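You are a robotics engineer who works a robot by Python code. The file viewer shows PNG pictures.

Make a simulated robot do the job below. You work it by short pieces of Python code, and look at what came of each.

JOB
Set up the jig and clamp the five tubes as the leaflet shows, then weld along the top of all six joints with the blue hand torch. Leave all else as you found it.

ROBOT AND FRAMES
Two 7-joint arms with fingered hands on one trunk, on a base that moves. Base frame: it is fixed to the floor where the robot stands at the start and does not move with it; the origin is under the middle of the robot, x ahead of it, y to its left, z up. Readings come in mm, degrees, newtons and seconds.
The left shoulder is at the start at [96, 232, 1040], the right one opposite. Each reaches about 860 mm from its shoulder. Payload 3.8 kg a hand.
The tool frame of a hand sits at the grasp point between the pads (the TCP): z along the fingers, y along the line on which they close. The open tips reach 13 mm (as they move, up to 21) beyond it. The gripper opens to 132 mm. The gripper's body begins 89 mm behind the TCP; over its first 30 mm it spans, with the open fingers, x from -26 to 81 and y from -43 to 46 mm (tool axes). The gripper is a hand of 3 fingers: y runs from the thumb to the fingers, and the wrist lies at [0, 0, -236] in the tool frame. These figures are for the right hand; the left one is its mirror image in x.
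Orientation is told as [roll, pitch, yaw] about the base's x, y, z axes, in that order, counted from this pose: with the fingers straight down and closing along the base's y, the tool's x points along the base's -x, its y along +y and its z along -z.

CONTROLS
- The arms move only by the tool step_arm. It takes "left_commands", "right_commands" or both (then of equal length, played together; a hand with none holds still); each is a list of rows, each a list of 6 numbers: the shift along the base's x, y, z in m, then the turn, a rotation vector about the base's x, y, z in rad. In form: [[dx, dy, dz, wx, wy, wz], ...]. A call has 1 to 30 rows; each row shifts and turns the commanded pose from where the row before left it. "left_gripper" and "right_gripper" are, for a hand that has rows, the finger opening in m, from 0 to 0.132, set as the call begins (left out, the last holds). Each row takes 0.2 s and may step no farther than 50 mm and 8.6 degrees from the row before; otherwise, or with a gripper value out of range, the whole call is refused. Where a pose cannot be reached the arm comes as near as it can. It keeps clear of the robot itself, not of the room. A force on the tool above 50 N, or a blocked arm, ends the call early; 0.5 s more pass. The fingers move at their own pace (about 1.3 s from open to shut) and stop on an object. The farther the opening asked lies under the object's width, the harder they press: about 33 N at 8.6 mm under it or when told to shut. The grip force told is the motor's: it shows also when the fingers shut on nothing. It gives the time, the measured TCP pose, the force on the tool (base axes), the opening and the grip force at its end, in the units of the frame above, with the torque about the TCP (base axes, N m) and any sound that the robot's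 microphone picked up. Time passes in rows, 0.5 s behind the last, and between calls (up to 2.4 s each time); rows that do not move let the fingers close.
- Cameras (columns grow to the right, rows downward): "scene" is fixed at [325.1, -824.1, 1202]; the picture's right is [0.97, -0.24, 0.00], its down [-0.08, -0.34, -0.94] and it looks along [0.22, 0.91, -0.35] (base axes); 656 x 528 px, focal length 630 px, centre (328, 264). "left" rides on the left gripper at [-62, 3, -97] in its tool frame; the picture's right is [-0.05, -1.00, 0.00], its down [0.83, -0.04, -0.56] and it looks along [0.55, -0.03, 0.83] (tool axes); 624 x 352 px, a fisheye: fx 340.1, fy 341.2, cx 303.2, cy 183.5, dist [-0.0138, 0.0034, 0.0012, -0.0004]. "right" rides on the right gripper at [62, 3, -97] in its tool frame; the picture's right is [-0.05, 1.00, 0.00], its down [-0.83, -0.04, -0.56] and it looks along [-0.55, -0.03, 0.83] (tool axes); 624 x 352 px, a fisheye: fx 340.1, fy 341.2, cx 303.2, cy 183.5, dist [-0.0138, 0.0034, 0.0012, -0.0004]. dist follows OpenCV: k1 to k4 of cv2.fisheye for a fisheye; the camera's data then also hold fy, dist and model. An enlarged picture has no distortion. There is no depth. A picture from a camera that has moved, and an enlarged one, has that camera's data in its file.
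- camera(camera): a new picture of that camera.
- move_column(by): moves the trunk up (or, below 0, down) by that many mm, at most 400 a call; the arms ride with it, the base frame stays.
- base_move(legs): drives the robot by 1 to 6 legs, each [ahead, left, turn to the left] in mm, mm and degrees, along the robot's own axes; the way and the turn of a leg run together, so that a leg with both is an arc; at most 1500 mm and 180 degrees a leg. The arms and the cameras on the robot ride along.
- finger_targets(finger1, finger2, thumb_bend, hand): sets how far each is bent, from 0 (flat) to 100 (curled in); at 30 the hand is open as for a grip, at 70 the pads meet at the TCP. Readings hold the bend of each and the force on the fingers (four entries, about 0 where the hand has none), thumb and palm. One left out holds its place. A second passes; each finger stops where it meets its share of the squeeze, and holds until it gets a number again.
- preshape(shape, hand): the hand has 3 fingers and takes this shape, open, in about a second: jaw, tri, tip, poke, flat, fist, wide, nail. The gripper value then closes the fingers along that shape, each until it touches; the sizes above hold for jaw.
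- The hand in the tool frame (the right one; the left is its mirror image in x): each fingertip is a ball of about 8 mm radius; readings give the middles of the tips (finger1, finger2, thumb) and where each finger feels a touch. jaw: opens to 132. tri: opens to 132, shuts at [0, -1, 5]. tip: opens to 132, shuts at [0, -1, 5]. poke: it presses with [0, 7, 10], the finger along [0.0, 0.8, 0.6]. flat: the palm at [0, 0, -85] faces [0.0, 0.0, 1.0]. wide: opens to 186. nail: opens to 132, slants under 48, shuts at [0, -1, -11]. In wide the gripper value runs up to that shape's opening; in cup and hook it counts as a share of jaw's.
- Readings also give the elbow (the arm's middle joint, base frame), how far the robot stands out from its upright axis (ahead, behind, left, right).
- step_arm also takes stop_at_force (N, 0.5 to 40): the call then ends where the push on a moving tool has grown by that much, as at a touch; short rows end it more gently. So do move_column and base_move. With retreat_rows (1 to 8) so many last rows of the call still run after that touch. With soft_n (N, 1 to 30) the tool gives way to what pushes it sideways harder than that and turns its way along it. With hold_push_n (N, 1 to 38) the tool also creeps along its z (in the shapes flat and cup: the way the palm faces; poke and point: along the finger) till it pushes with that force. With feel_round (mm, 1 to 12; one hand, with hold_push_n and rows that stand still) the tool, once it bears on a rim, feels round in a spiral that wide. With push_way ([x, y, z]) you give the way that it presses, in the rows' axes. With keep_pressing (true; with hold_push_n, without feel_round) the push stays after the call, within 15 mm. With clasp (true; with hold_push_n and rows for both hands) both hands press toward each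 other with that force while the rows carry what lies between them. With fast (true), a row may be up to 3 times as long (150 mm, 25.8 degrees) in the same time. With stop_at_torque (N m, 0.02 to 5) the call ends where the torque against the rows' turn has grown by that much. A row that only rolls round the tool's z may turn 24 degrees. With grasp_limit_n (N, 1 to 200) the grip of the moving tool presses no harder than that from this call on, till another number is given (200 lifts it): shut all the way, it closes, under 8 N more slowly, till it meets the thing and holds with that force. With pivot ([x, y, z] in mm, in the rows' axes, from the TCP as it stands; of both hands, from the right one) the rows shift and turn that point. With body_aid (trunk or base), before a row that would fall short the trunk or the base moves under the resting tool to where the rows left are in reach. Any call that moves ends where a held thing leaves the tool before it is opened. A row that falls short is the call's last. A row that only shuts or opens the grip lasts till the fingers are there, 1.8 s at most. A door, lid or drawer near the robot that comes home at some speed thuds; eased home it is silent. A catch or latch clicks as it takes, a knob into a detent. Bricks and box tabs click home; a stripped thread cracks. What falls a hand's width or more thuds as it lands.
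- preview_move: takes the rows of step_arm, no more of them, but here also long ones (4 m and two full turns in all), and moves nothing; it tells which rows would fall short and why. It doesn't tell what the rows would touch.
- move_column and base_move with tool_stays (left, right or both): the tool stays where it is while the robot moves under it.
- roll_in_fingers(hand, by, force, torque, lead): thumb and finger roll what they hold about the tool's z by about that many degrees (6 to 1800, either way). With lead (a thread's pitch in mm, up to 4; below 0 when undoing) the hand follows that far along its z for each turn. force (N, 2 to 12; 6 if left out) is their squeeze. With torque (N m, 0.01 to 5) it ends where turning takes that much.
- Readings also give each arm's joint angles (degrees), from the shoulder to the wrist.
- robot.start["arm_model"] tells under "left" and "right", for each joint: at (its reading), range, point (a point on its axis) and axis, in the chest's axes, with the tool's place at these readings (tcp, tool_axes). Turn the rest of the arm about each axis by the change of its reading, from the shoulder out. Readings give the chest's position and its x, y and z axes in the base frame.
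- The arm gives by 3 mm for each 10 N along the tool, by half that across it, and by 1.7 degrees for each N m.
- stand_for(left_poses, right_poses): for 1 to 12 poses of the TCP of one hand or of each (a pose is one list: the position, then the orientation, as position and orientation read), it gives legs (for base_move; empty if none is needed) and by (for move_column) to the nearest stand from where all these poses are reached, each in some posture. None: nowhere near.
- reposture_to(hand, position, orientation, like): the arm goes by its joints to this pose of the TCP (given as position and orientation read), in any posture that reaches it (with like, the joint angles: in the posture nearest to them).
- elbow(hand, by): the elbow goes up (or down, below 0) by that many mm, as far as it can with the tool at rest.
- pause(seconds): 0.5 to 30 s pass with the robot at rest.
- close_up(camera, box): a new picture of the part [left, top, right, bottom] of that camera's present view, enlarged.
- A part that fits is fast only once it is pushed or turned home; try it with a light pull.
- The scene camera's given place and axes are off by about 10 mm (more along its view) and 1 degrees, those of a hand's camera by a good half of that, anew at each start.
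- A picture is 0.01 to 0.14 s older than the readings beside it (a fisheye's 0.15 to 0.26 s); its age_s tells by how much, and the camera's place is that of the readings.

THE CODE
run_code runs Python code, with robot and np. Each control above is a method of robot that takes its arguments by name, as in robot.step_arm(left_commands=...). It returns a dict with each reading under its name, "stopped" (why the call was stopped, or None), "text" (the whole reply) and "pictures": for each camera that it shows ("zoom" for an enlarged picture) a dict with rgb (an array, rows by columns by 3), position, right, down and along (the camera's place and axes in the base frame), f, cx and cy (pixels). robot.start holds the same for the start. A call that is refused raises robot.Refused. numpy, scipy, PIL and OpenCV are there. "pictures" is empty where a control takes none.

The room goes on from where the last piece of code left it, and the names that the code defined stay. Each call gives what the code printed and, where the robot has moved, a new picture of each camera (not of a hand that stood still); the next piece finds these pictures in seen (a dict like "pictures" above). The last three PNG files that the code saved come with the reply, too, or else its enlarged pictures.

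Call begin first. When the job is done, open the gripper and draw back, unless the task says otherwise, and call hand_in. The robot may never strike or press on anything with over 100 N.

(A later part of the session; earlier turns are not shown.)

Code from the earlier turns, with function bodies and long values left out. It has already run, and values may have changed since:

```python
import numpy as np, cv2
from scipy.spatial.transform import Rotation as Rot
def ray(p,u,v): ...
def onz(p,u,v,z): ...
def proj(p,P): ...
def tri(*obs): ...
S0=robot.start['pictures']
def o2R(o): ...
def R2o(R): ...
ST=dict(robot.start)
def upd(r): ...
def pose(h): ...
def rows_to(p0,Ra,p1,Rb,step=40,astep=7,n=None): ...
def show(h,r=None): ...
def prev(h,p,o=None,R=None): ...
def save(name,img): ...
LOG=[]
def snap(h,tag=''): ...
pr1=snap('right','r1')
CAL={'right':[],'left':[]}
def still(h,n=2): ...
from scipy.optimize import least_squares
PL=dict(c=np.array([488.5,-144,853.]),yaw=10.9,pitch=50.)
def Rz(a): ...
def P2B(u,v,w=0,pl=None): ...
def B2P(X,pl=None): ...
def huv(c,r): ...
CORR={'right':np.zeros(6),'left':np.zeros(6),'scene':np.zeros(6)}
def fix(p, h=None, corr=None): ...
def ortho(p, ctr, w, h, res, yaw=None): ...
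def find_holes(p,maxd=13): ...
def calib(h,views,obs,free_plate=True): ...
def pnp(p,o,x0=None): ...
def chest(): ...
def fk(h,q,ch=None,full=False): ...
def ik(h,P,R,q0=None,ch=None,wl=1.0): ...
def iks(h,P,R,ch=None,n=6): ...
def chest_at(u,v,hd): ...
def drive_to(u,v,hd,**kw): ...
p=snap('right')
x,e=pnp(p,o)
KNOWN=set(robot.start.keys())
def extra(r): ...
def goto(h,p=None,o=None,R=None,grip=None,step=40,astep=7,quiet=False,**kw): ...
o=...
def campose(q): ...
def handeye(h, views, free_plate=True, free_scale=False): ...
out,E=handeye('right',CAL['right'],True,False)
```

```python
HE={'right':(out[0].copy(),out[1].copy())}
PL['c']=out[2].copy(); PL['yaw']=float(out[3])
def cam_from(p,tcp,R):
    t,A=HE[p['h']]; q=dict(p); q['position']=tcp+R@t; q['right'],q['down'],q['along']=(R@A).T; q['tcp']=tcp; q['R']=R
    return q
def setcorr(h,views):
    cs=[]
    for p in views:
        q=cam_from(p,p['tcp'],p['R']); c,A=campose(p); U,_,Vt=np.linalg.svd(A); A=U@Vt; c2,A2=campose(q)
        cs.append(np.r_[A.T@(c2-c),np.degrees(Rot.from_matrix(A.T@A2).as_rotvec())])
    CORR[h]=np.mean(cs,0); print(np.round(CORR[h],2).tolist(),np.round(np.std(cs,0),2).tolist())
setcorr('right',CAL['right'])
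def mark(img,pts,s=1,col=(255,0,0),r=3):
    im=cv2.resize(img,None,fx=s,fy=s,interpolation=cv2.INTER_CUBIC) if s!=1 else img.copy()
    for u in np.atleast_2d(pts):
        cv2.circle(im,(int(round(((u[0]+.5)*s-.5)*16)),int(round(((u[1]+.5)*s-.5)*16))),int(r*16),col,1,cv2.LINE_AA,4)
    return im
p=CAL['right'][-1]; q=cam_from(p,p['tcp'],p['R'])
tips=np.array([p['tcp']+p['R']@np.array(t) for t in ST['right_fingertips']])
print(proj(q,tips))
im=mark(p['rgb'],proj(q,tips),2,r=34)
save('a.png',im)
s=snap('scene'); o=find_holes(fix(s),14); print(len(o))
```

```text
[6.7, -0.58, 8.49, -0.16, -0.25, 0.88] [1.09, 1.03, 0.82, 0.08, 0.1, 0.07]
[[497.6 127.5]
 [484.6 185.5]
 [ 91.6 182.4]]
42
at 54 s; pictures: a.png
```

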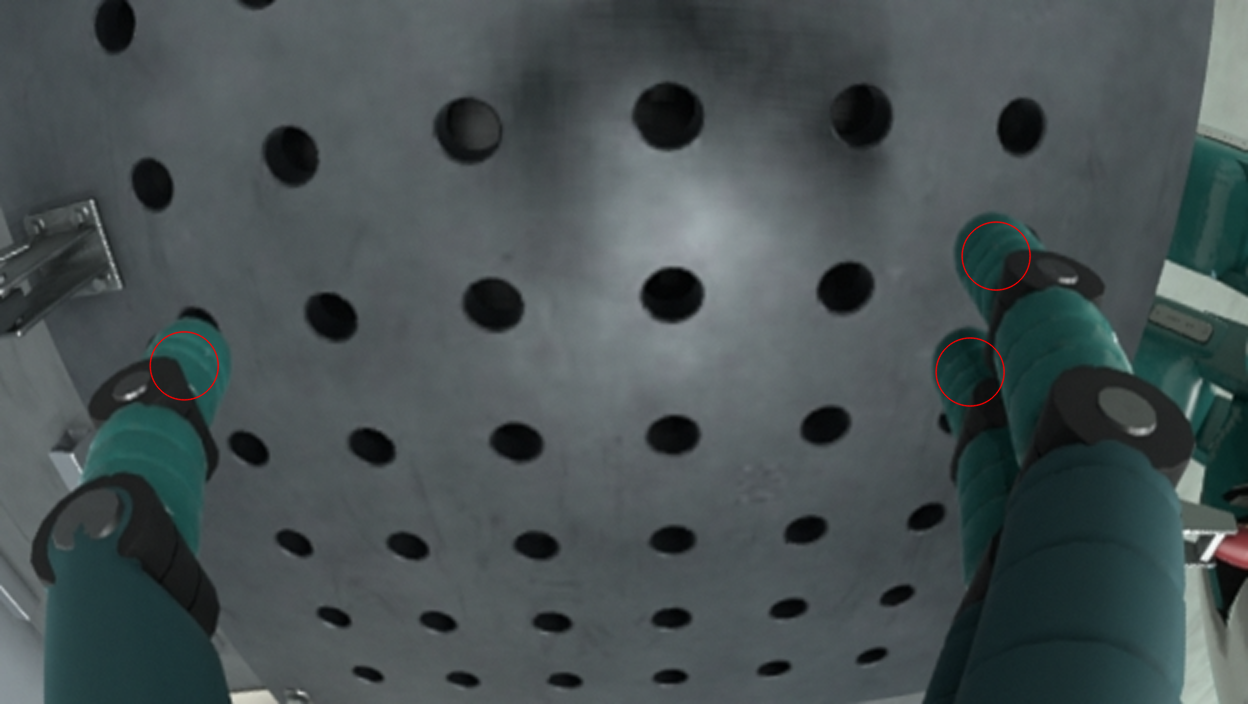

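```python
x,e=pnp(s,o); o=find_holes(fix(s,None,x),2); x,e=pnp(s,o,x); print(np.round(x,2).tolist(),e,len(o)); CORR['scene']=x
goto('right',P2B(0,-50,40),[0,0,100],grip=100)
r=goto('right',P2B(0,-50,5),[0,0,100],step=2,stop_at_force=3)
print(ST['right_fingertips'])
r=still('right',3); show('right')
goto('right',P2B(0,-100,170),[0,0,70])
for P in [ST['right_position']]:
    for like in ([100,70,-70,100,-70,80,90],[130,50,-100,100,-70,80,90]):
        q_,e,m=ik('right',np.array(P),pose('right')[1],like,wl=0.01); print(np.round(q_),e,m,fk('right',q_,full=True)[2][3])
print(ST['right_elbow'])
```

```text
[0.32, -1.06, 16.47, 0.03, 0.51, 0.33] 0.06307086591448628 42
right pos [ 502.  -193.9  893.3] ori [-0.1  0.1 99.8] F [ 0.2 -0.1 -0.3] M [0.03, 0.0, 0.03] gap 109.8 gf 0.1 J [-56. 144.  68. 103. -73.  66.  60.] stop: None
right pos [ 502.8 -191.1  869.1] ori [  0.2   0.2 100.1] F [-0.8 -0.8  1.8] M [0.0, 0.09, 0.03] gap 96.8 gf 0.0 J [-58. 146.  66. 102. -74.  62.  60.] stop: stopped in row 15 (right hand): the force on the tool changed by as much as was asked; the commanded pose now lies on the row's line, as far along as the tool got
   {'right_touch': [None, [-13.0, 62.2, 14.7], None], 'stopped in row 15 (right hand)': "the force on the tool changed by as much as was asked; the commanded pose now lies on the row's line, as far along as the tool got"}
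[[12.1, 58.3, 5.1], [-11.9, 58.0, 5.5], [-0.1, -58.8, 4.1]]
right pos [ 502.8 -191.   869.2] ori [  0.1   0.2 100.1] F [0.1 0.  0.3] M [0.01, 0.03, -0.03] gap 96.8 gf 0.0 J [-58. 146.  66. 103. -74.  62.  61.] stop: None
right pos [ 509.  -242.9 1023.2] ori [-0.1 -0.1 69.9] F [-0.3 -0.3 -0.1] M [-0.03, -0.01, 0.0] gap 96.8 gf 0.1 J [-42. 134.  69. 101. -64.  83.  81.] stop: None
[118.  88. -86. 110. -71.  89.  87.] 2.607337316908834e-05 25.781872706222487 [ 367.6 -506.8 1253.4]
[ 134.   87. -106.  110.  -68.   83.   85.] 8.187906534425858e-05 31.909882361452574 [ 357.8 -500.3 1283.6]
[340.3, -487.5, 1283.7]
at 60 s; pictures: scene, right
```

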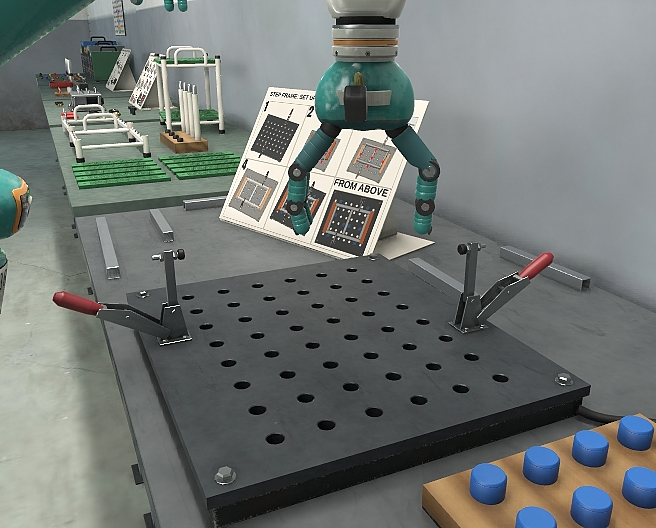

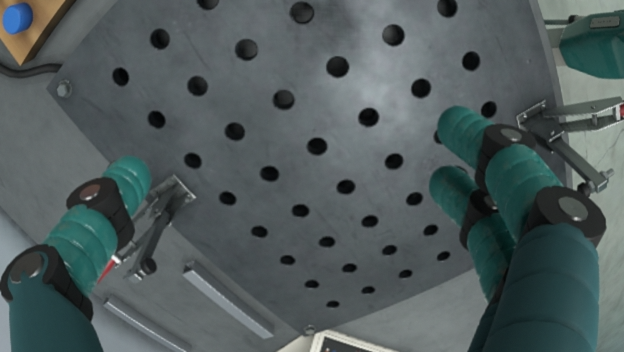

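```python
PL['c'][2]=854.8
goto('right',[520,-300,1100],[0,0,50])
def repost(h,P,o,like):
    r=upd(robot.reposture_to(hand=h,position=[float(x) for x in P],orientation=[float(x) for x in o],like=[float(x) for x in like])); show(h,r); return r
q_,e,m=ik('right',np.array([540,-330,1080]),o2R([0,0,40]),[120,80,-90,100,-70,80,90]); print(np.round(q_),e,m)
repost('right',[540,-330,1080],[0,0,40],q_)
RK=[]
for P,o in [([560,-420,980],[0,0,10]),([600,-480,970],[0,0,60])]:
    goto('right',P,o,grip=132); still('right'); RK.append(snap('right'))
save('a.png',np.vstack([cv2.resize(p['rgb'],None,fx=2,fy=2,interpolation=cv2.INTER_CUBIC) for p in RK]))
```

```text
right pos [ 520.4 -299.4 1100.8] ori [ 0.2 -0.3 49.9] F [ 0.1 -0.6 -0.6] M [0.02, -0.01, 0.0] gap 96.8 gf 0.2 J [-31. 128.  68.  93. -61.  97.  92.] stop: None
[129.  96. -92. 100. -68.  99. 101.] 0.003219751662081331 16.045418176791372
right pos [ 539.6 -331.  1079.6] ori [-0.1 -0.2 39.7] F [0.2 0.1 0. ] M [-0.01, 0.0, -0.02] gap 96.8 gf 0.0 J [126.  97. -87. 100. -69. 100. 101.] stop: None
right pos [ 560.6 -418.6  979.4] ori [ 0.3  0.2 10.3] F [ 0.2  0.1 -0.1] M [-0.03, -0.04, 0.01] gap 130.9 gf 0.2 J [113. 105. -93.  99. -74.  86. 116.] stop: None
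right pos [ 599.1 -481.1  969.9] ori [-0.1  0.1 60. ] F [-0.5  0.7  0.2] M [0.01, -0.02, 0.01] gap 130.9 gf 0.0 J [107. 103. -91.  84. -74.  85.  53.] stop: None
at 72 s; pictures: scene, right, a.png
```

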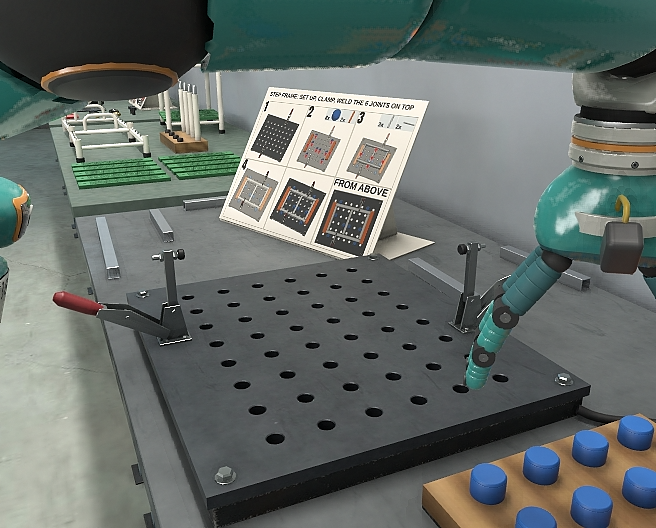

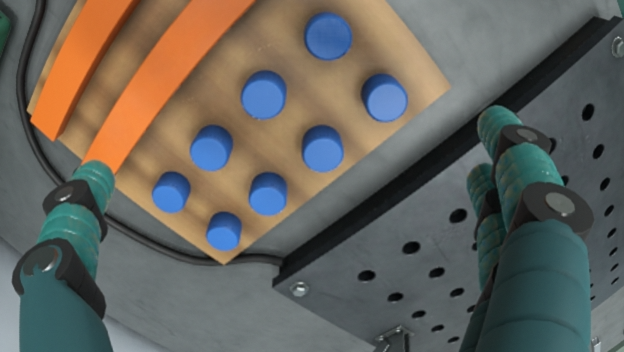

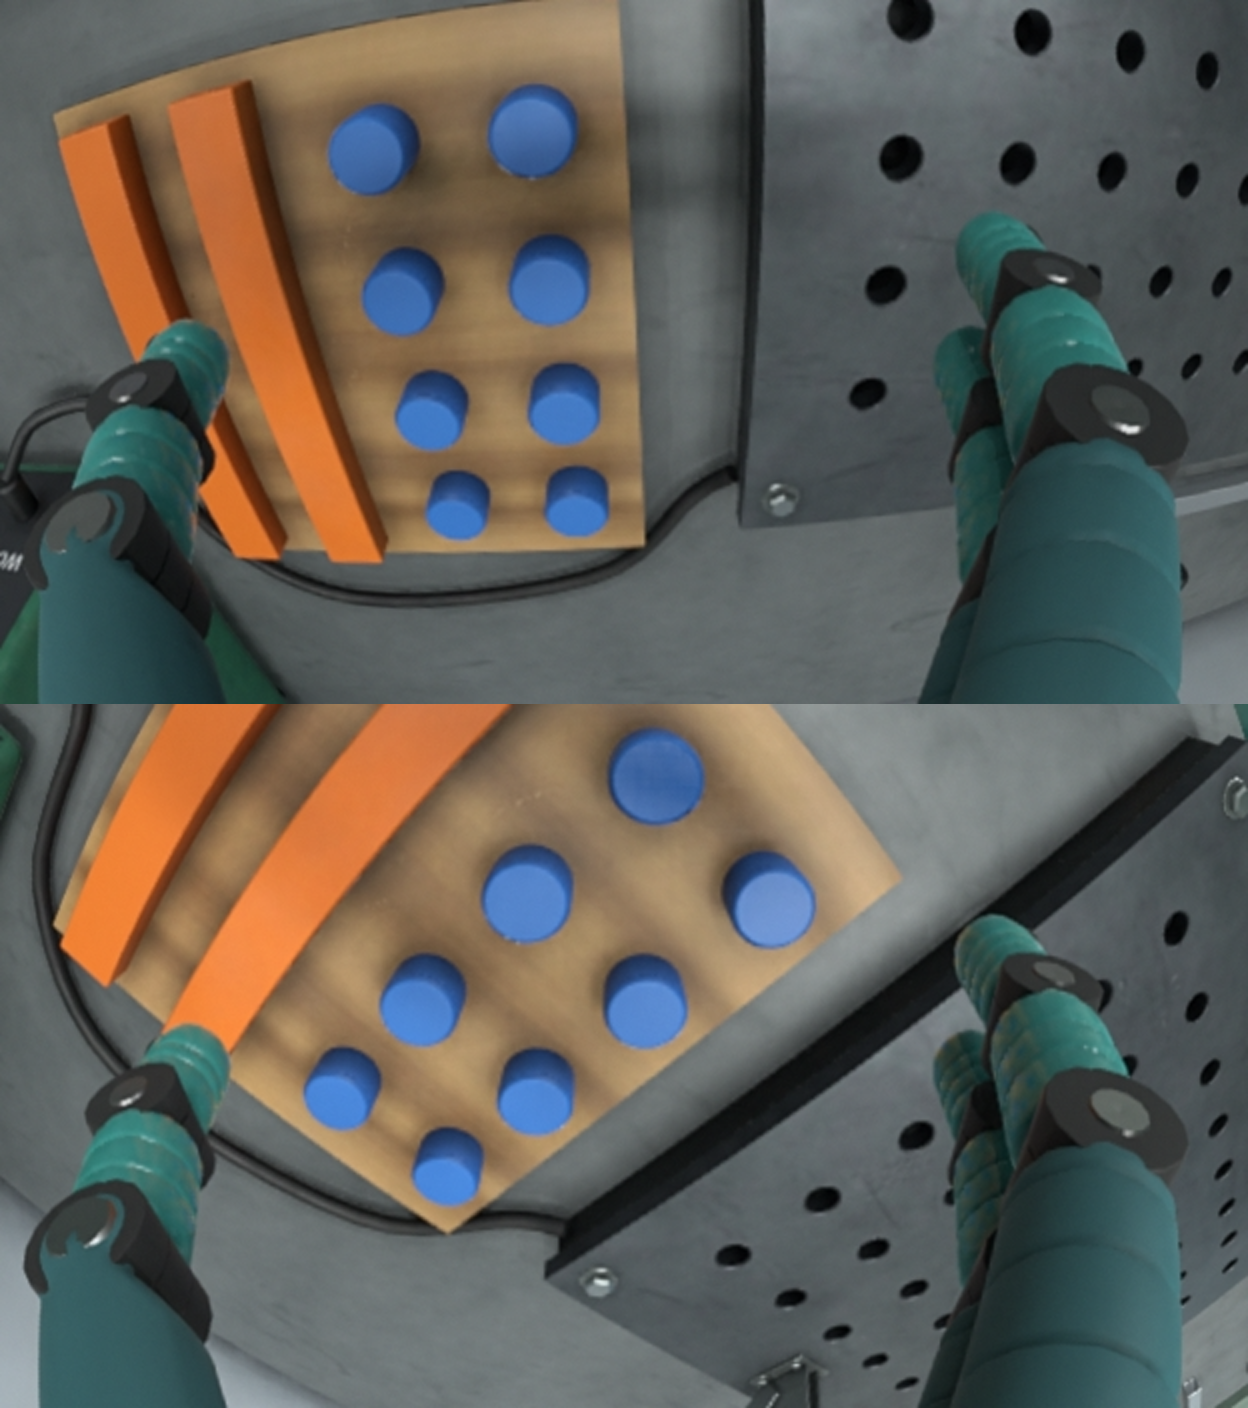

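```python
def loc(p,verbose=False):
    """camera (and TCP) pose from readings + hole grid"""
    if p['h']=='scene': return fix(p)
    q=cam_from(p,p['tcp'],p['R'])
    def mk(x): return cam_from(p,p['tcp']+x[:3],Rot.from_rotvec(np.radians(x[3:])).as_matrix()@p['R'])
    x=np.zeros(6); e=None
    for md in (4,1.2):
        o=find_holes(mk(x),md)
        if len(o)<2: break
        X=np.array([P2B(*huv(a,b)) for a,b,_,_ in o]); U=np.array([u for _,_,u,_ in o])
        f=lambda x:np.r_[(proj(mk(x),X)-U).ravel()/0.15,x[:3]/0.7,x[3:]/0.15]
        x=least_squares(f,x,loss='soft_l1',f_scale=1.5).x
        e=np.sqrt(np.mean((proj(mk(x),X)-U)**2))
    if verbose: print('loc',len(o),np.round(x,2).tolist(),e and round(e,2))
    return mk(x)
def blueness(rgb):
    im=rgb.astype(np.float32); return (im[...,2]-im[...,0])/(im.sum(2)+30)
def blue_contours(rgb,up=4,thr=0.13):
    im=cv2.resize(rgb,None,fx=up,fy=up,interpolation=cv2.INTER_CUBIC).astype(np.float32)
    m=((blueness(im)>thr)&(im[...,2]>im[...,1]*1.22)).astype(np.uint8)
    m=cv2.morphologyEx(m,cv2.MORPH_OPEN,np.ones((5,5),np.uint8))
    cs,_=cv2.findContours(m,cv2.RETR_EXTERNAL,cv2.CHAIN_APPROX_NONE)
    return [(c[:,0].astype(float)+.5)/up-.5 for c in cs if cv2.contourArea(c)>100*up*up]
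TH=np.linspace(0,2*np.pi,72,endpoint=False); CIRC=np.stack([np.cos(TH),np.sin(TH),0*TH],1)
def hull_res(uv,pts):
    c=pts.mean(0); D=np.stack([np.cos(TH[::2]),np.sin(TH[::2])],1)
    return (uv@D.T).max(0)-(pts@D.T).max(0)
def cyl_uv(q,x,y,r,z0,z1):
    return proj(q,np.vstack([CIRC*r+[x,y,z0],CIRC*r+[x,y,z1]]))
Q=[loc(p,True) for p in RK]+[loc(pr1,True)]
pins0=np.array([[533,-445],[545,-493]])
g0=[np.array([533,-445.])+i*np.array([49,10.6])+j*np.array([12,-48]) for i in range(4) for j in range(2)]
ob=[]
for q in Q:
    cs=blue_contours(q['rgb'])
    for c in cs:
        X=onz(q,*c.mean(0),855)[:2]; d=[np.linalg.norm(X-g) for g in g0]; k=int(np.argmin(d))
        if d[k]<25: ob.append((q,k,c))
print(len(ob))
def f(x): return np.concatenate([hull_res(cyl_uv(q,*x[3+2*k:5+2*k],*x[:3]),c) for q,k,c in ob])
s=least_squares(f,np.r_[14,845,870,np.ravel(g0)],loss='soft_l1',f_scale=0.5)
print(np.round(s.x[:3],2),np.sqrt(np.mean(f(s.x)**2))); PINS=s.x[3:].reshape(-1,2); print(PINS); print(np.diff(PINS[::2],axis=0),PINS[1::2]-PINS[::2])
```

```text
loc 9 [-0.67, -1.56, 0.6, 0.08, 0.03, -0.04] 0.04
loc 11 [-0.3, -0.09, 0.08, 0.05, 0.06, -0.02] 0.05
loc 9 [-0.83, -0.22, -0.07, 0.24, 0.18, -0.02] 0.05
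17
[ 13.6 844.8 860.8] 0.35900214056492535
[[ 557.7 -436.6]
 [ 567.1 -490.7]
 [ 557.4 -436.7]
 [ 599.9 -466. ]
 [ 611.5 -427.2]
 [ 621.2 -481.2]
 [ 665.7 -417.6]
 [ 675.4 -471.7]]
[[-0.3 -0.1]
 [54.1  9.5]
 [54.2  9.6]] [[  9.3 -54.1]
 [ 42.4 -29.3]
 [  9.6 -54.1]
 [  9.7 -54.1]]
at 72 s; pictures: none, as the robot has not moved
```

```python
g0=[np.array([503.5,-446.2])+i*np.array([54.2,9.6])+j*np.array([9.6,-54.1]) for i in range(4) for j in range(2)]
Q=[loc(p) for p in RK]+[loc(pr1),fix(S0['scene'],'scene')]
ob=[]
for q in Q:
    for c in blue_contours(q['rgb']):
        Hh,Ww=q['rgb'].shape[:2]
        if c[:,0].min()<2 or c[:,1].min()<2 or c[:,0].max()>Ww-3 or c[:,1].max()>Hh-3: continue
        X=onz(q,*c.mean(0),853)[:2]; d=[np.linalg.norm(X-g) for g in g0]; k=int(np.argmin(d))
        if d[k]<10: ob.append((q,k,c))
print(len(ob))
s=least_squares(f,np.r_[14,845,861,np.ravel(g0)],loss='soft_l1',f_scale=0.5)
print(s.x[:3].round(2).tolist(),np.sqrt(np.mean(f(s.x)**2))); PINS=s.x[3:].reshape(-1,2); print(PINS); print(np.diff(PINS[::2],axis=0),PINS[1::2]-PINS[::2])
print([B2P([*p,0])[:2] for p in PINS])
r=robot.close_up(camera='scene',box=[420,410,560,528])
a,b,c_,d=Q
print('rack corner',tri((a,322,272),(b,224,264)), tri((b,450,88),(d,423,485)))
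print('bar0 far top corners',tri((a,165,280),(c_,300,324)),tri((a,190,281),(c_,316,323)))
print('bar0 near top',tri((a,84,52),(c_,287,223)),tri((a,116,43),(c_,309,222)))
print('bar1 far top',tri((a,118,278),(b,31,120),(c_,266,324)),tri((a,139,279),(b,54,141),(c_,281,324)))
print('bar1 near top',tri((a,30,71),(c_,241,226)),tri((a,55,61),(c_,262,224)))
```

```text
21
[13.5, 844.46, 861.33] 0.4293049709070383
[[ 501.8 -441.3]
 [ 508.4 -505.9]
 [ 557.4 -436.7]
 [ 567.  -490.7]
 [ 611.5 -427.2]
 [ 621.1 -481.2]
 [ 665.7 -417.6]
 [ 675.3 -471.7]]
[[55.5  4.6]
 [54.1  9.5]
 [54.2  9.6]] [[  6.6 -64.7]
 [  9.6 -54. ]
 [  9.7 -54. ]
 [  9.6 -54.1]]
[array([ -43. , -294.8]), array([ -47.9, -359.6]), array([  12.5, -300. ]), array([  12.5, -354.9]), array([  67.4, -300.1]), array([  67.5, -355. ]), array([ 122.4, -300.1]), array([ 122.5, -355.1])]
rack corner (array([ 755.8, -371.3,  843.5]), [0.0, 0.0]) (array([ 511.6, -413.2,  841.7]), [0.1, 0.1])
bar0 far top corners (array([ 770.9, -529.1,  863.1]), [1.0, 1.0]) (array([ 767.2, -501.9,  862.4]), [0.7, 0.7])
bar0 near top (array([ 548.3, -568.5,  860. ]), [0.2, 0.2]) (array([ 543.4, -540.8,  860.1]), [0.6, 0.6])
bar1 far top (array([ 782.1, -587.3,  861.3]), [0.1, 0.4, 0.4]) (array([ 778.2, -560.6,  860.9]), [0.2, 1.3, 1.4])
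bar1 near top (array([ 559.9, -627.1,  860. ]), [0.2, 0.2]) (array([ 554.4, -599.9,  858. ]), [0.8, 0.8])
at 72 s; pictures: 105_zoom.png
```

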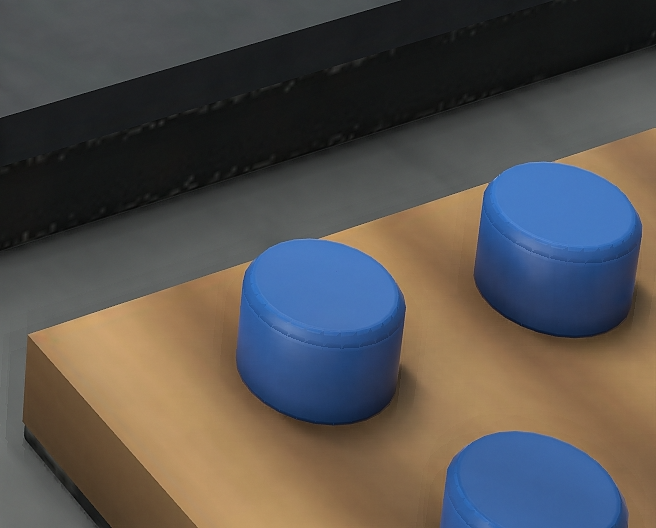

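```python
PINS=[P2B(12.5+55*i,-300-55*j) for i in range(4) for j in range(2)]
def zoom(h,box):
    r=robot.close_up(camera=h,box=[int(b) for b in box]); z=dict(r['pictures']['zoom']); z['h']=h; return z
def rebase(z,p,q):
    """z: enlarged picture taken together with p; q: corrected p. gives corrected z"""
    c,A=campose(p); U,_,Vt=np.linalg.svd(A); A=U@Vt; c2,A2=campose(q); cz,Az=campose(z); U,_,Vt=np.linalg.svd(Az); Az=U@Vt
    w=dict(z); w['position']=c2; w['right'],w['down'],w['along']=(A2@A.T@Az).T; return w
sp=snap('scene'); sq=fix(sp)
def szoom(box): 
    z=zoom('scene',box); return rebase(z,S0['scene'],sq)
def vslice(q,v,u0,u1,w0,w1,res=0.25,grid=20):
    us=np.arange(u0,u1,res); ws=np.arange(w1,w0,-res); U,W=np.meshgrid(us,ws)
    P=PL['c']+np.stack([U.ravel(),np.full(U.size,v),W.ravel()],1)@Rz(PL['yaw']).T
    uv=proj(q,P).astype(np.float32); im=cv2.remap(q['rgb'],uv[:,0].reshape(U.shape),uv[:,1].reshape(U.shape),cv2.INTER_CUBIC)
    for u in np.arange(np.ceil(u0/grid)*grid,u1,grid):
        x=int((u-u0)/res); cv2.putText(im,str(int(u)),(x-14,12),0,0.4,(255,255,0),1)
        for w in np.arange(np.ceil(w0/grid)*grid,w1,grid):
            y=int((w1-w)/res); cv2.drawMarker(im,(x,y),(255,255,0),0,6,1)
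            cv2.putText(im,str(int(w)),(0,y+4),0,0.4,(255,255,0),1)
    return im
z1=szoom([40,225,210,362]); z2=szoom([430,225,570,345])
save('a.png',vslice(z1,60,-320,-110,-10,130)); save('b.png',vslice(z2,-60,110,320,-10,130))
```

```text
at 72 s; pictures: a.png, b.png
```

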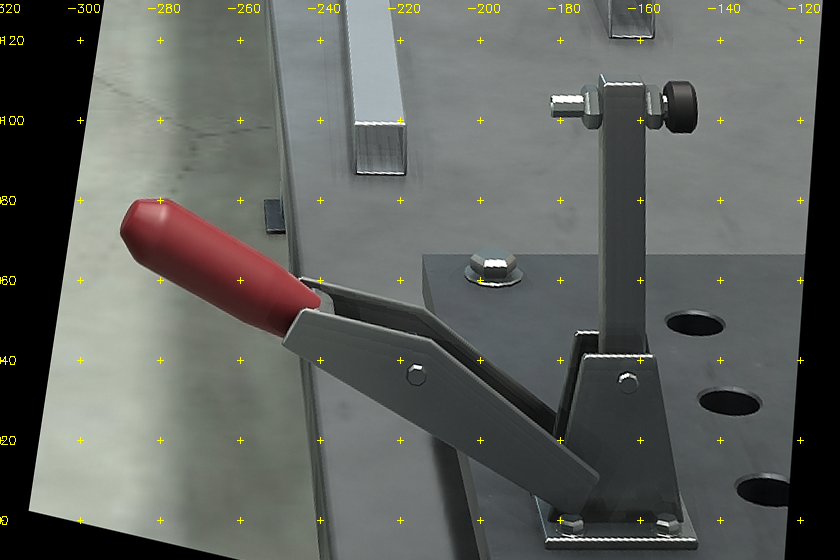

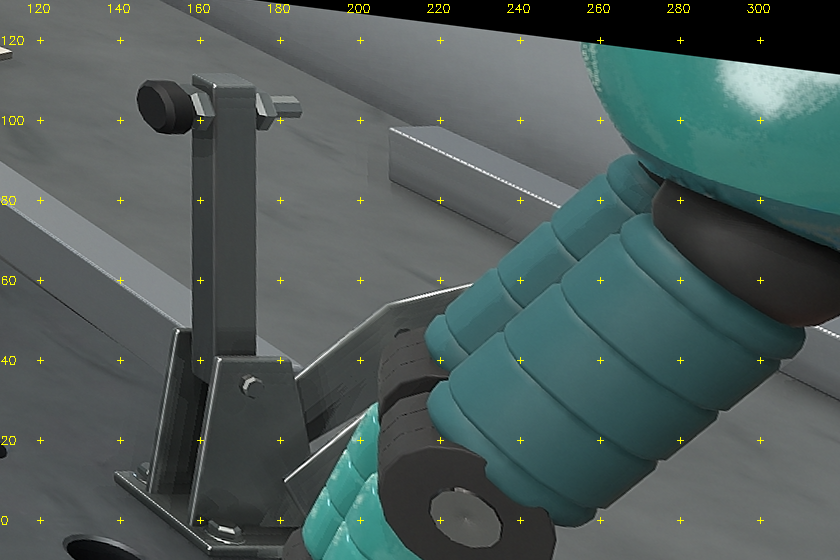

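```python
YW=PL['yaw']
for P in [PINS[7],PINS[6]]:
    for z in (859,920):
        q_,e,m=ik('right',np.r_[P[:2],z],o2R([0,0,55])); print(np.round(q_),round(e,1),round(m))
def step(h,d=(0,0,0),w=(0,0,0),n=1,grip=None,hold=0,quiet=False,**kw):
    row=[float(x)/1000/n for x in d]+[float(np.radians(x))/n for x in w]
    a={h+'_commands':[row]*n+[[0.]*6]*hold}
    if grip is not None: a[h+'_gripper']=grip/1000
    r=upd(robot.step_arm(**a,**kw))
    if not quiet: show(h,r)
    ex={k:v for k,v in extra(r).items() if not k.startswith('stopped in')}
    if ex and not quiet: print('  ',ex)
    return r
o=[0,0,YW+45]; R=o2R(o)
tgt=np.r_[PINS[0][:2],895]-R@np.array([0,1.3,0])
goto('right',tgt+[0,0,40],o,grip=46)
goto('right',tgt,o); still('right')
p=snap('right'); q=loc(p,True); print(q['tcp']-tgt)
save('a.png',mark(p['rgb'],[proj(q,[*P[:2],862]) for P in PINS],2))
```

```text
[ 93.  66. -87.  27. -71.  82.  35.] 0.0 25
[101.  69. -91.  28. -70.  87.  35.] 0.0 26
[ 95.  70. -88.  44. -73.  79.  48.] 0.0 36
[103.  72. -92.  45. -71.  84.  48.] 0.0 31
right pos [ 560.  -437.   936.8] ori [ 0.1 -0.1 54.9] F [ 0.1  0.1 -0.6] M [0.02, 0.0, -0.03] gap 97.6 gf 0.0 J [104. 106. -91.  99. -75.  79.  69.] stop: None
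right pos [ 557.4 -436.9  894.2] ori [ 0.  -0.1 55.5] F [-0.4  0.   0.8] M [0.01, 0.03, 0.04] gap 48.3 gf 1.0 J [103. 104. -98. 100. -77.  72.  69.] stop: None
loc 4 [-0.7, -0.78, 0.55, -0.09, 0.06, 0.01] 0.07
[-1.5  0.5  0.1]
at 75 s; pictures: scene, right, a.png
```

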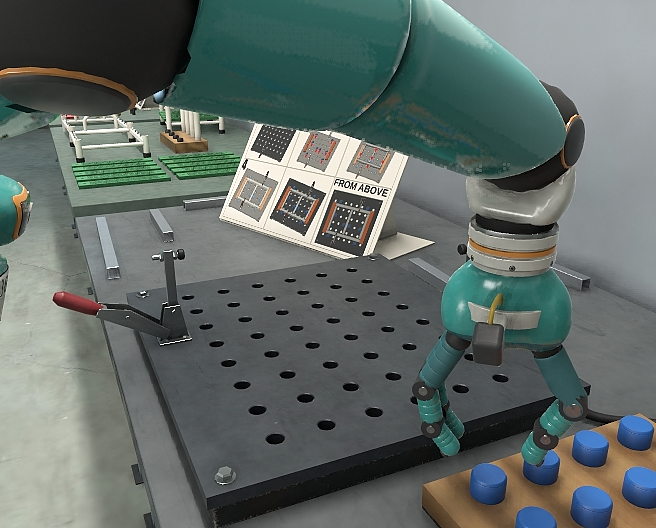

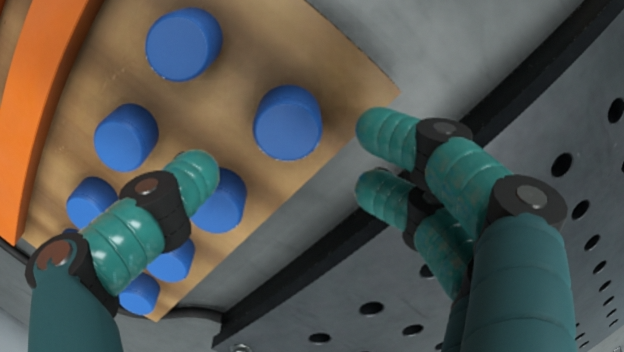

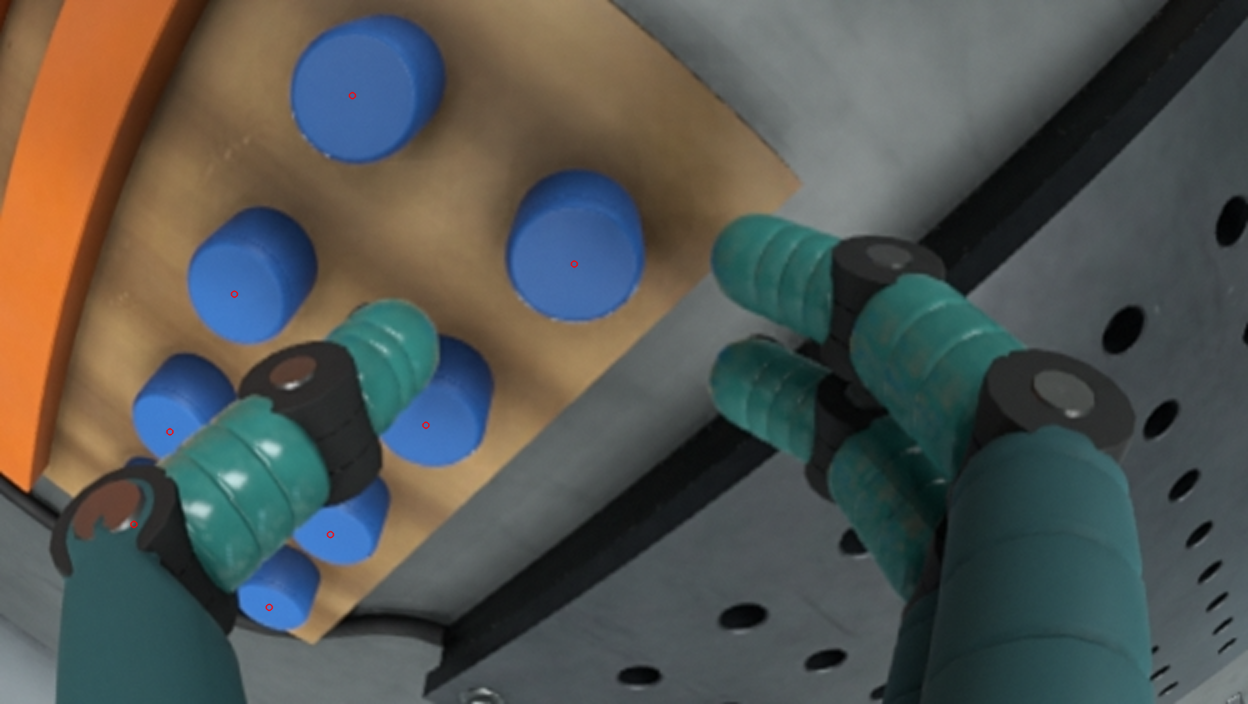

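```python
def cyl_uv(q,x,y,r,z0,z1):
    return proj(q,np.vstack([CIRC*r+[x,y,z0],CIRC*r+[x,y,z1-1.8],CIRC*(r-1.8)+[x,y,z1]]))
def full_contours(q,thr=0.13):
    Hh,Ww=q['rgb'].shape[:2]; out=[]
    for c in blue_contours(q['rgb'],thr=thr):
        if c[:,0].min()<2 or c[:,1].min()<2 or c[:,0].max()>Ww-3 or c[:,1].max()>Hh-3: continue
        c32=c.astype(np.float32)
        if cv2.contourArea(c32)<0.955*cv2.contourArea(cv2.convexHull(c32)): continue
        out.append(c)
    return out
ob=[]
for qq in Q+[q]:
    for c in full_contours(qq):
        X=onz(qq,*c.mean(0),853)[:2]; d=[np.linalg.norm(X-g[:2]) for g in PINS]; k=int(np.argmin(d))
        if d[k]<4: ob.append((qq,k,c))
s=least_squares(f,np.r_[14,845,861,np.ravel([g[:2] for g in PINS])],loss='soft_l1',f_scale=0.5)
print(len(ob),s.x[:3].round(2).tolist(),np.sqrt(np.mean(f(s.x)**2))); print(np.array([B2P([*g,0])[:2] for g in s.x[3:].reshape(-1,2)]).T)
PR,PZ0,PZ1=s.x[:3]
def fit_pin(q,guess,z0,tol=8):
    best=None
    for c in full_contours(q):
        X=onz(q,*c.mean(0),z0+9)[:2]; d=np.linalg.norm(X-guess[:2])
        if d<tol and (best is None or d<best[0]): best=(d,c)
    if best is None: return None
    ff=lambda x:hull_res(cyl_uv(q,x[0],x[1],PR,z0,z0+PZ1-PZ0),best[1])
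    s=least_squares(ff,guess[:2],loss='soft_l1'); return s.x,np.sqrt(np.mean(ff(s.x)**2))
xy,e=fit_pin(q,PINS[0],PZ0); print(xy,e,PINS[0])
```

```text
33 [13.52, 844.35, 863.11] 0.9157610335358509
[[  12.4   12.4   67.4   67.4  122.5  122.4  177.6  177.4]
 [-300.  -354.8 -300.1 -354.9 -300.1 -355.1 -300.  -355.1]]
[ 557.1 -436.8] 0.48538291476722456 [ 557.4 -436.7  854.8]
at 75 s; pictures: none, as the robot has not moved
```

```python
g=np.r_[xy,860.]-R@np.array([0,1.3,0])
d=g-q['tcp']; print(d)
step('right',[d[0],d[1],-12],n=2)
r=step('right',[0,0,d[2]+12],n=5,stop_at_force=4)
r=step('right',n=1,grip=0,hold=1,grasp_limit_n=20)
print(ST['right_fingertips'],ST['right_finger forces'])
p=snap('right'); save('a.png',p['rgb'])
r=step('right',[0,0,8],n=4,stop_at_force=12)
```

```text
[  1.2  -0.7 -35.1]
right pos [ 559.1 -437.7  882.1] ori [ 0.  -0.1 55.5] F [ 0.1  0.2 -0.1] M [0.01, 0.01, -0.01] gap 45.4 gf 0.1 J [102. 103. -98. 100. -77.  70.  69.] stop: None
right pos [ 559.9 -437.7  859. ] ori [ 0.  -0.1 55.5] F [ 1.1  0.4 -0.1] M [-0.01, -0.01, 0.01] gap 45.4 gf 0.1 J [ 99. 102. -99.  99. -78.  66.  69.] stop: None
right pos [ 559.5 -437.7  859.1] ori [ 0.  -0.1 55.5] F [ 0.3 -0.4  0.3] M [0.0, -0.04, -0.01] gap 20.6 gf 17.0 J [ 99. 102. -99. 100. -78.  66.  69.] stop: None
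   {'right_touch': [[6.5, 11.5, 5.2], [-9.8, 13.1, 4.6], [-1.3, -13.2, 4.4]]}
[[12.3, 16.4, 4.8], [-12.3, 18.1, 4.9], [0.3, -19.1, 4.5]] [7.1, 7.7, 0.0, 0.1, 14.6, 0.0]
right pos [ 559.  -437.   866.1] ori [ 0.  -0.1 55.5] F [-0.4  0.7 -1.6] M [0.0, -0.02, 0.02] gap 20.6 gf 20.2 J [100. 102. -99. 100. -77.  67.  69.] stop: None
   {'right_touch': [[7.8, 12.5, 4.9], [-9.3, 14.6, 4.7], [-1.3, -11.8, 3.5]]}
at 80 s; pictures: scene, right, a.png
```

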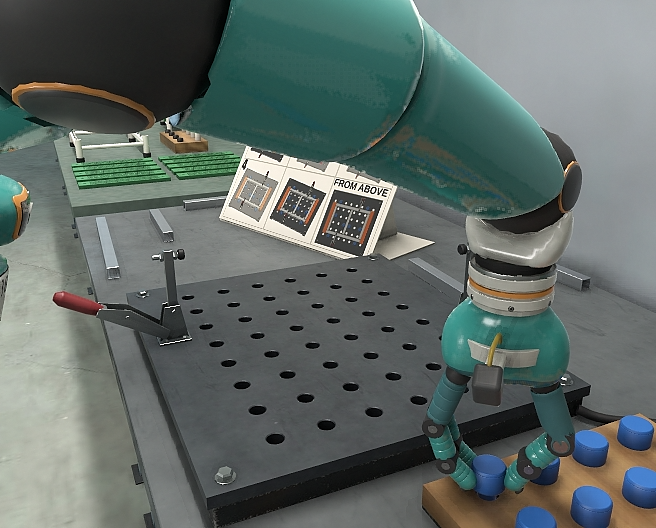

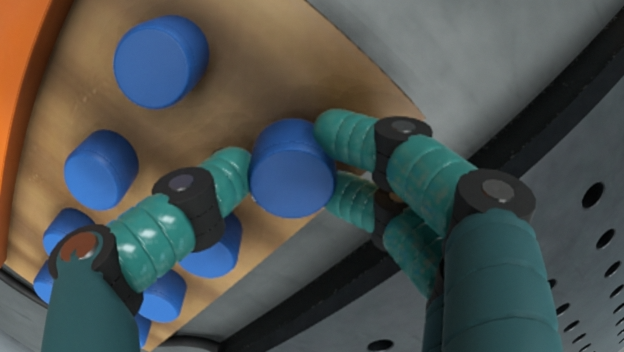

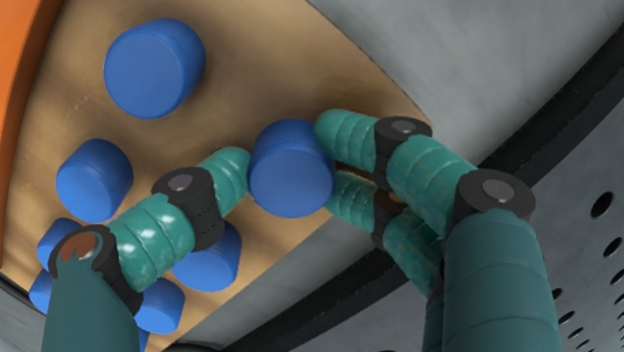

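```python
r=step('right',[0,0,34],n=6,stop_at_force=12,hold=1)
p=snap('right'); q=loc(p,True); print(q['tcp'])
uv=proj(sq,q['tcp']-[0,0,12]); z=szoom([uv[0]-55,uv[1]-45,uv[0]+55,uv[1]+45]); 
save('a.png',z['rgb'])
zz=zoom('right',[220,90,370,240]); save('b.png',zz['rgb'])
```

```text
right pos [ 559.5 -438.8  900.1] ori [ 0.  -0.2 55.5] F [ 0.3  0.5 -0.1] M [0.01, -0.01, 0.05] gap 20.2 gf 20.5 J [102. 104. -96. 100. -76.  73.  69.] stop: None
   {'right_touch': [[7.0, 12.7, 4.7], [-8.8, 13.9, 5.4], [-0.4, -12.0, 4.3]]}
loc 1 [0.0, 0.0, 0.0, 0.0, 0.0, 0.0] None
[ 559.5 -438.8  900.1]
at 82 s; pictures: scene, right, a.png, b.png
```

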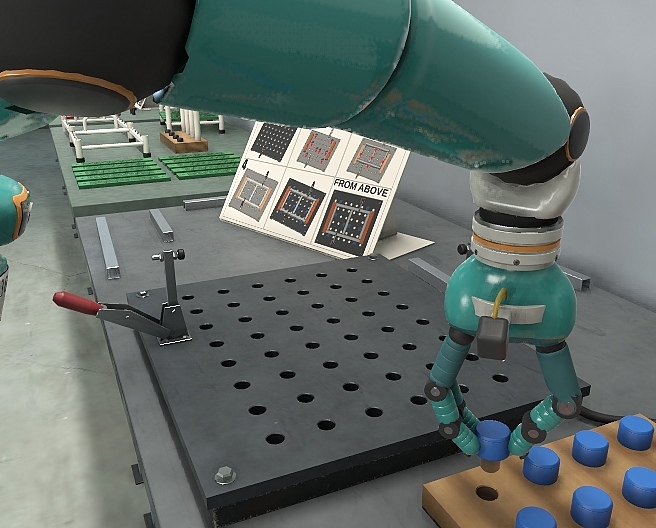

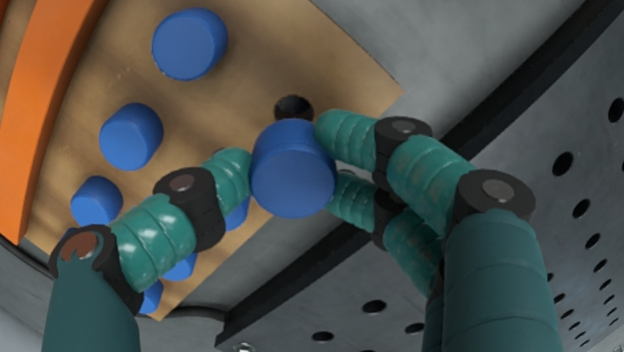

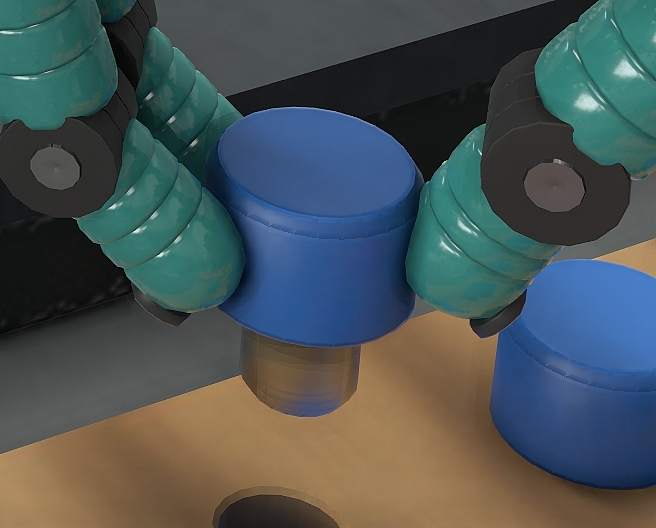

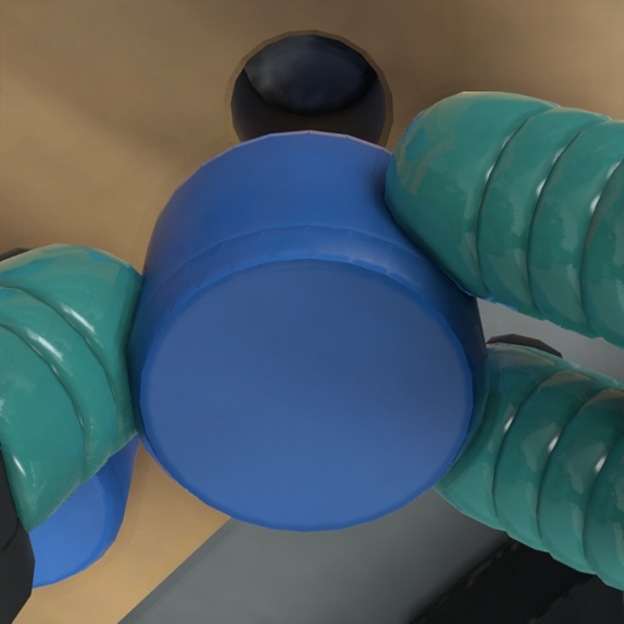

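```python
def seg(a,b,r,n=12): return [(np.array(a)+(np.array(b)-np.array(a))*t,r) for t in np.linspace(0,1,n)]
CLOSED={1:False,-1:False}
def obstacles():
    O=[]
    for s_ in (1,-1):   # +1 far clamp, -1 near clamp
        v=-60*s_
        O+=seg([165*s_,v,0],[165*s_,v,30],20,3)
        if CLOSED[s_]:
            O+=seg([165*s_,v,38],[92*s_,v,38],8)+seg([99*s_,v,22],[99*s_,v,56],7,5)+seg([178*s_,v,10],[178*s_,v,135],14)
        else:
            O+=seg([165*s_,v,38],[165*s_,v,106],8)+seg([150*s_,v,103],[182*s_,v,103],7,5)+seg([178*s_,v,10],[285*s_,v,73],12)
    return np.array([P2B(*o) for o,_ in O]),np.array([r for _,r in O])
def clear(h,P,R,fy=62):
    O,rad=obstacles(); L=(O-P)@R
    if h=='left': L=L*[-1,1,1]
    best=1e9
    for lo,hi in [([-36,-48,-260],[36,48,-85]),([35,-22,-150],[90,28,-75]),([-24,-fy,-85],[24,fy,-10]),([-22,-fy+20,-10],[22,fy-20,15])]:
        d=np.linalg.norm(np.maximum(0,np.maximum(lo-L,L-hi)),axis=1)-rad; best=min(best,d.min())
    return best
TARG=[(3,2),(4,2),(1,5),(6,5),(1,0),(6,0),(1,3),(6,2)]
for t in TARG:
    print(t,[(y,int(clear('right',P2B(*huv(*t),15),o2R([0,0,YW+y])))) for y in (45,90,135,180,225,270)])
def held_pin(p,zb):
    """pin centre in the tool frame; zb = tool z of the head's underside"""
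    q=cam_from(p,np.zeros(3),np.eye(3)); cs=blue_contours(p['rgb'])
    c0=proj(q,[0,1,5]); c=min(cs,key=lambda c:np.linalg.norm(c.mean(0)-c0))
    im=p['rgb'].astype(int); bad=((im[...,1]>im[...,0]+25)&(im[...,1]>im[...,2]-8)).astype(np.uint8); bad=cv2.dilate(bad,np.ones((7,7),np.uint8))
    c=c[bad[np.round(c[:,1]).astype(int),np.round(c[:,0]).astype(int)]==0][::4]
    def ff(x):
        uv=proj(q,np.vstack([CIRC*PR+[x[0],x[1],zb+x[2]],CIRC*PR+[x[0],x[1],zb+x[2]-(PZ1-PZ0)+1.8],CIRC*(PR-1.8)+[x[0],x[1],zb+x[2]-(PZ1-PZ0)]]))
        D=CIRC[:,:2]; sup=(uv@D.T).max(0)
        return np.r_[(c@D.T-sup).max(1),x[2]*30]
    s=least_squares(ff,[0,1,0],loss='cauchy',f_scale=1.0)
    return s.x,np.median(np.abs(ff(s.x)))
zb=859.1-PZ0
o=[0,0,YW+45]; R=o2R(o)
step('right',[0,0,35],n=2,quiet=True)
H_=P2B(*huv(3,2))
goto('right',H_+[0,0,80],o)
goto('right',H_+[0,0,42]-R@[0,1.3,0],o); still('right')
p=snap('right'); q=loc(p,True); x,e=held_pin(p,zb); print(x,e)
tip=q['tcp']+q['R']@[x[0],x[1],zb+18]; print('tip - hole',tip-H_, R2o(q['R']))
```

```text
(3, 2) [(45, 57), (90, 57), (135, 71), (180, 81), (225, 57), (270, 57)]
(4, 2) [(45, 78), (90, 79), (135, 89), (180, 78), (225, 78), (270, 79)]
(1, 5) [(45, 104), (90, 88), (135, 93), (180, 104), (225, 104), (270, 140)]
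(6, 5) [(45, 20), (90, 21), (135, -7), (180, -3), (225, -8), (270, -7)]
(1, 0) [(45, -8), (90, -7), (135, -7), (180, -3), (225, 20), (270, 21)]
(6, 0) [(45, 104), (90, 140), (135, 121), (180, 104), (225, 104), (270, 88)]
(1, 3) [(45, 86), (90, 113), (135, 113), (180, 133), (225, 129), (270, 113)]
(6, 2) [(45, 129), (90, 113), (135, 113), (180, 88), (225, 86), (270, 113)]
right pos [ 462.8 -123.4  935. ] ori [ 0.   0.3 55. ] F [ 0.6 -0.2 -0.5] M [0.01, -0.04, 0.01] gap 20.1 gf 20.3 J [118.  68. -92. 115. -77.  77. 123.] stop: None
   {'right_touch': [[7.9, 12.4, 4.8], [-9.3, 14.1, 4.0], [-0.5, -12.3, 4.2]]}
right pos [ 463.8 -121.3  897.8] ori [ 0.3 -0.2 55. ] F [ 0.2  1.  -0.3] M [-0.03, -0.03, -0.02] gap 20.2 gf 19.9 J [113.  67. -93. 115. -82.  73. 124.] stop: None
   {'right_touch': [[8.3, 12.7, 5.4], [-8.9, 14.8, 4.1], [-0.9, -12.1, 4.2]]}
loc 11 [1.36, -2.14, -0.71, -0.08, 0.04, -0.01] 0.08
[ 2.3  3.2 -5.5] 0.30431989384561575
tip - hole [-2.2 -0.2  9.3] [ 0.3 -0.1 55. ]
at 86 s; pictures: scene, right
```

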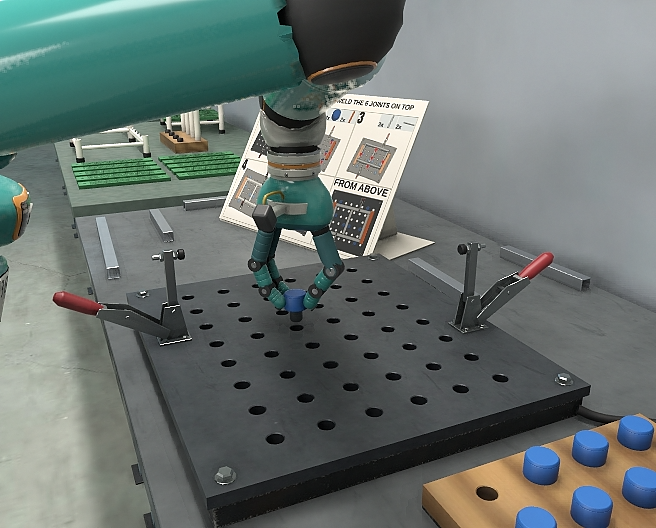

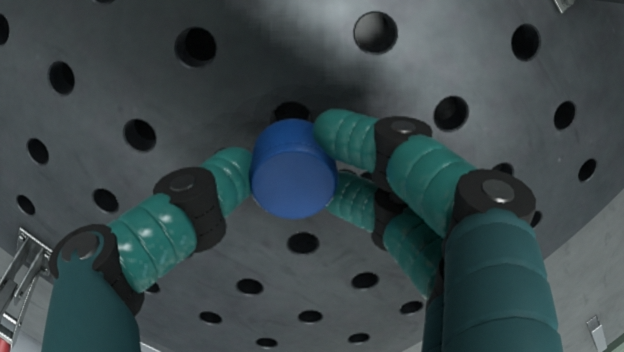

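```python
def held_pin(p,zb,dbg=False):
    q=cam_from(p,np.zeros(3),np.eye(3)); cs=blue_contours(p['rgb'],thr=0.16)
    c0=proj(q,[0,1,5]); c=min(cs,key=lambda c:np.linalg.norm(c.mean(0)-c0))
    im=p['rgb'].astype(int); bad=((im[...,1]>im[...,0]+25)&(im[...,1]>im[...,2]-8)).astype(np.uint8); bad=cv2.dilate(bad,np.ones((7,7),np.uint8))
    c=c[bad[np.round(c[:,1]).astype(int),np.round(c[:,0]).astype(int)]==0][::4]
    def model(x):
        r=x[2]; return proj(q,np.vstack([CIRC*r+[x[0],x[1],zb],CIRC*r+[x[0],x[1],zb-18],CIRC*(r-1.5)+[x[0],x[1],zb-20]]))
    def ff(x):
        D=CIRC[:,:2]; sup=(model(x)@D.T).max(0)
        return (c@D.T-sup).max(1)
    s=least_squares(ff,[0,1,14],loss='soft_l1',f_scale=1.0)
    s=least_squares(ff,s.x,loss='cauchy',f_scale=0.7)
    if dbg: save('dbg.png',mark(p['rgb'],model(s.x),4,r=0.5)[400:950,850:1500])
    return s.x,np.median(np.abs(ff(s.x)))
zb=859.1-843.8
x,e=held_pin(p,zb,True); print(x,e)
tip=q['tcp']+q['R']@[x[0],x[1],zb+18]; print('tip - hole',tip-H_)
pg=LOG[-3]; qg=loc(pg,True); xg,e=held_pin(pg,zb); print(xg,e,qg['tcp'],qg['tcp']+qg['R']@[xg[0],xg[1],zb]-PINS[0])
uv=proj(sq,tip); z=szoom([uv[0]-55,uv[1]-50,uv[0]+55,uv[1]+40])
save('a.png',mark(z['rgb'],np.vstack([proj(z,CIRC[::3]*14+tip+[0,0,18]),proj(z,CIRC[::3]*6.5+tip),proj(z,CIRC[::3]*8+H_)]),2,r=1))
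```

```text
[-0.9  2.8 14.2] 0.2509209914002781
tip - hole [-0.1  2.3  8.7]
loc 0 [0.0, 0.0, 0.0, 0.0, 0.0, 0.0] None
[-0.9  2.4 13.5] 0.13008832581051166 [ 559.5 -437.7  859.1] [  0.7   1.1 -11. ]
at 86 s; pictures: dbg.png, a.png
```

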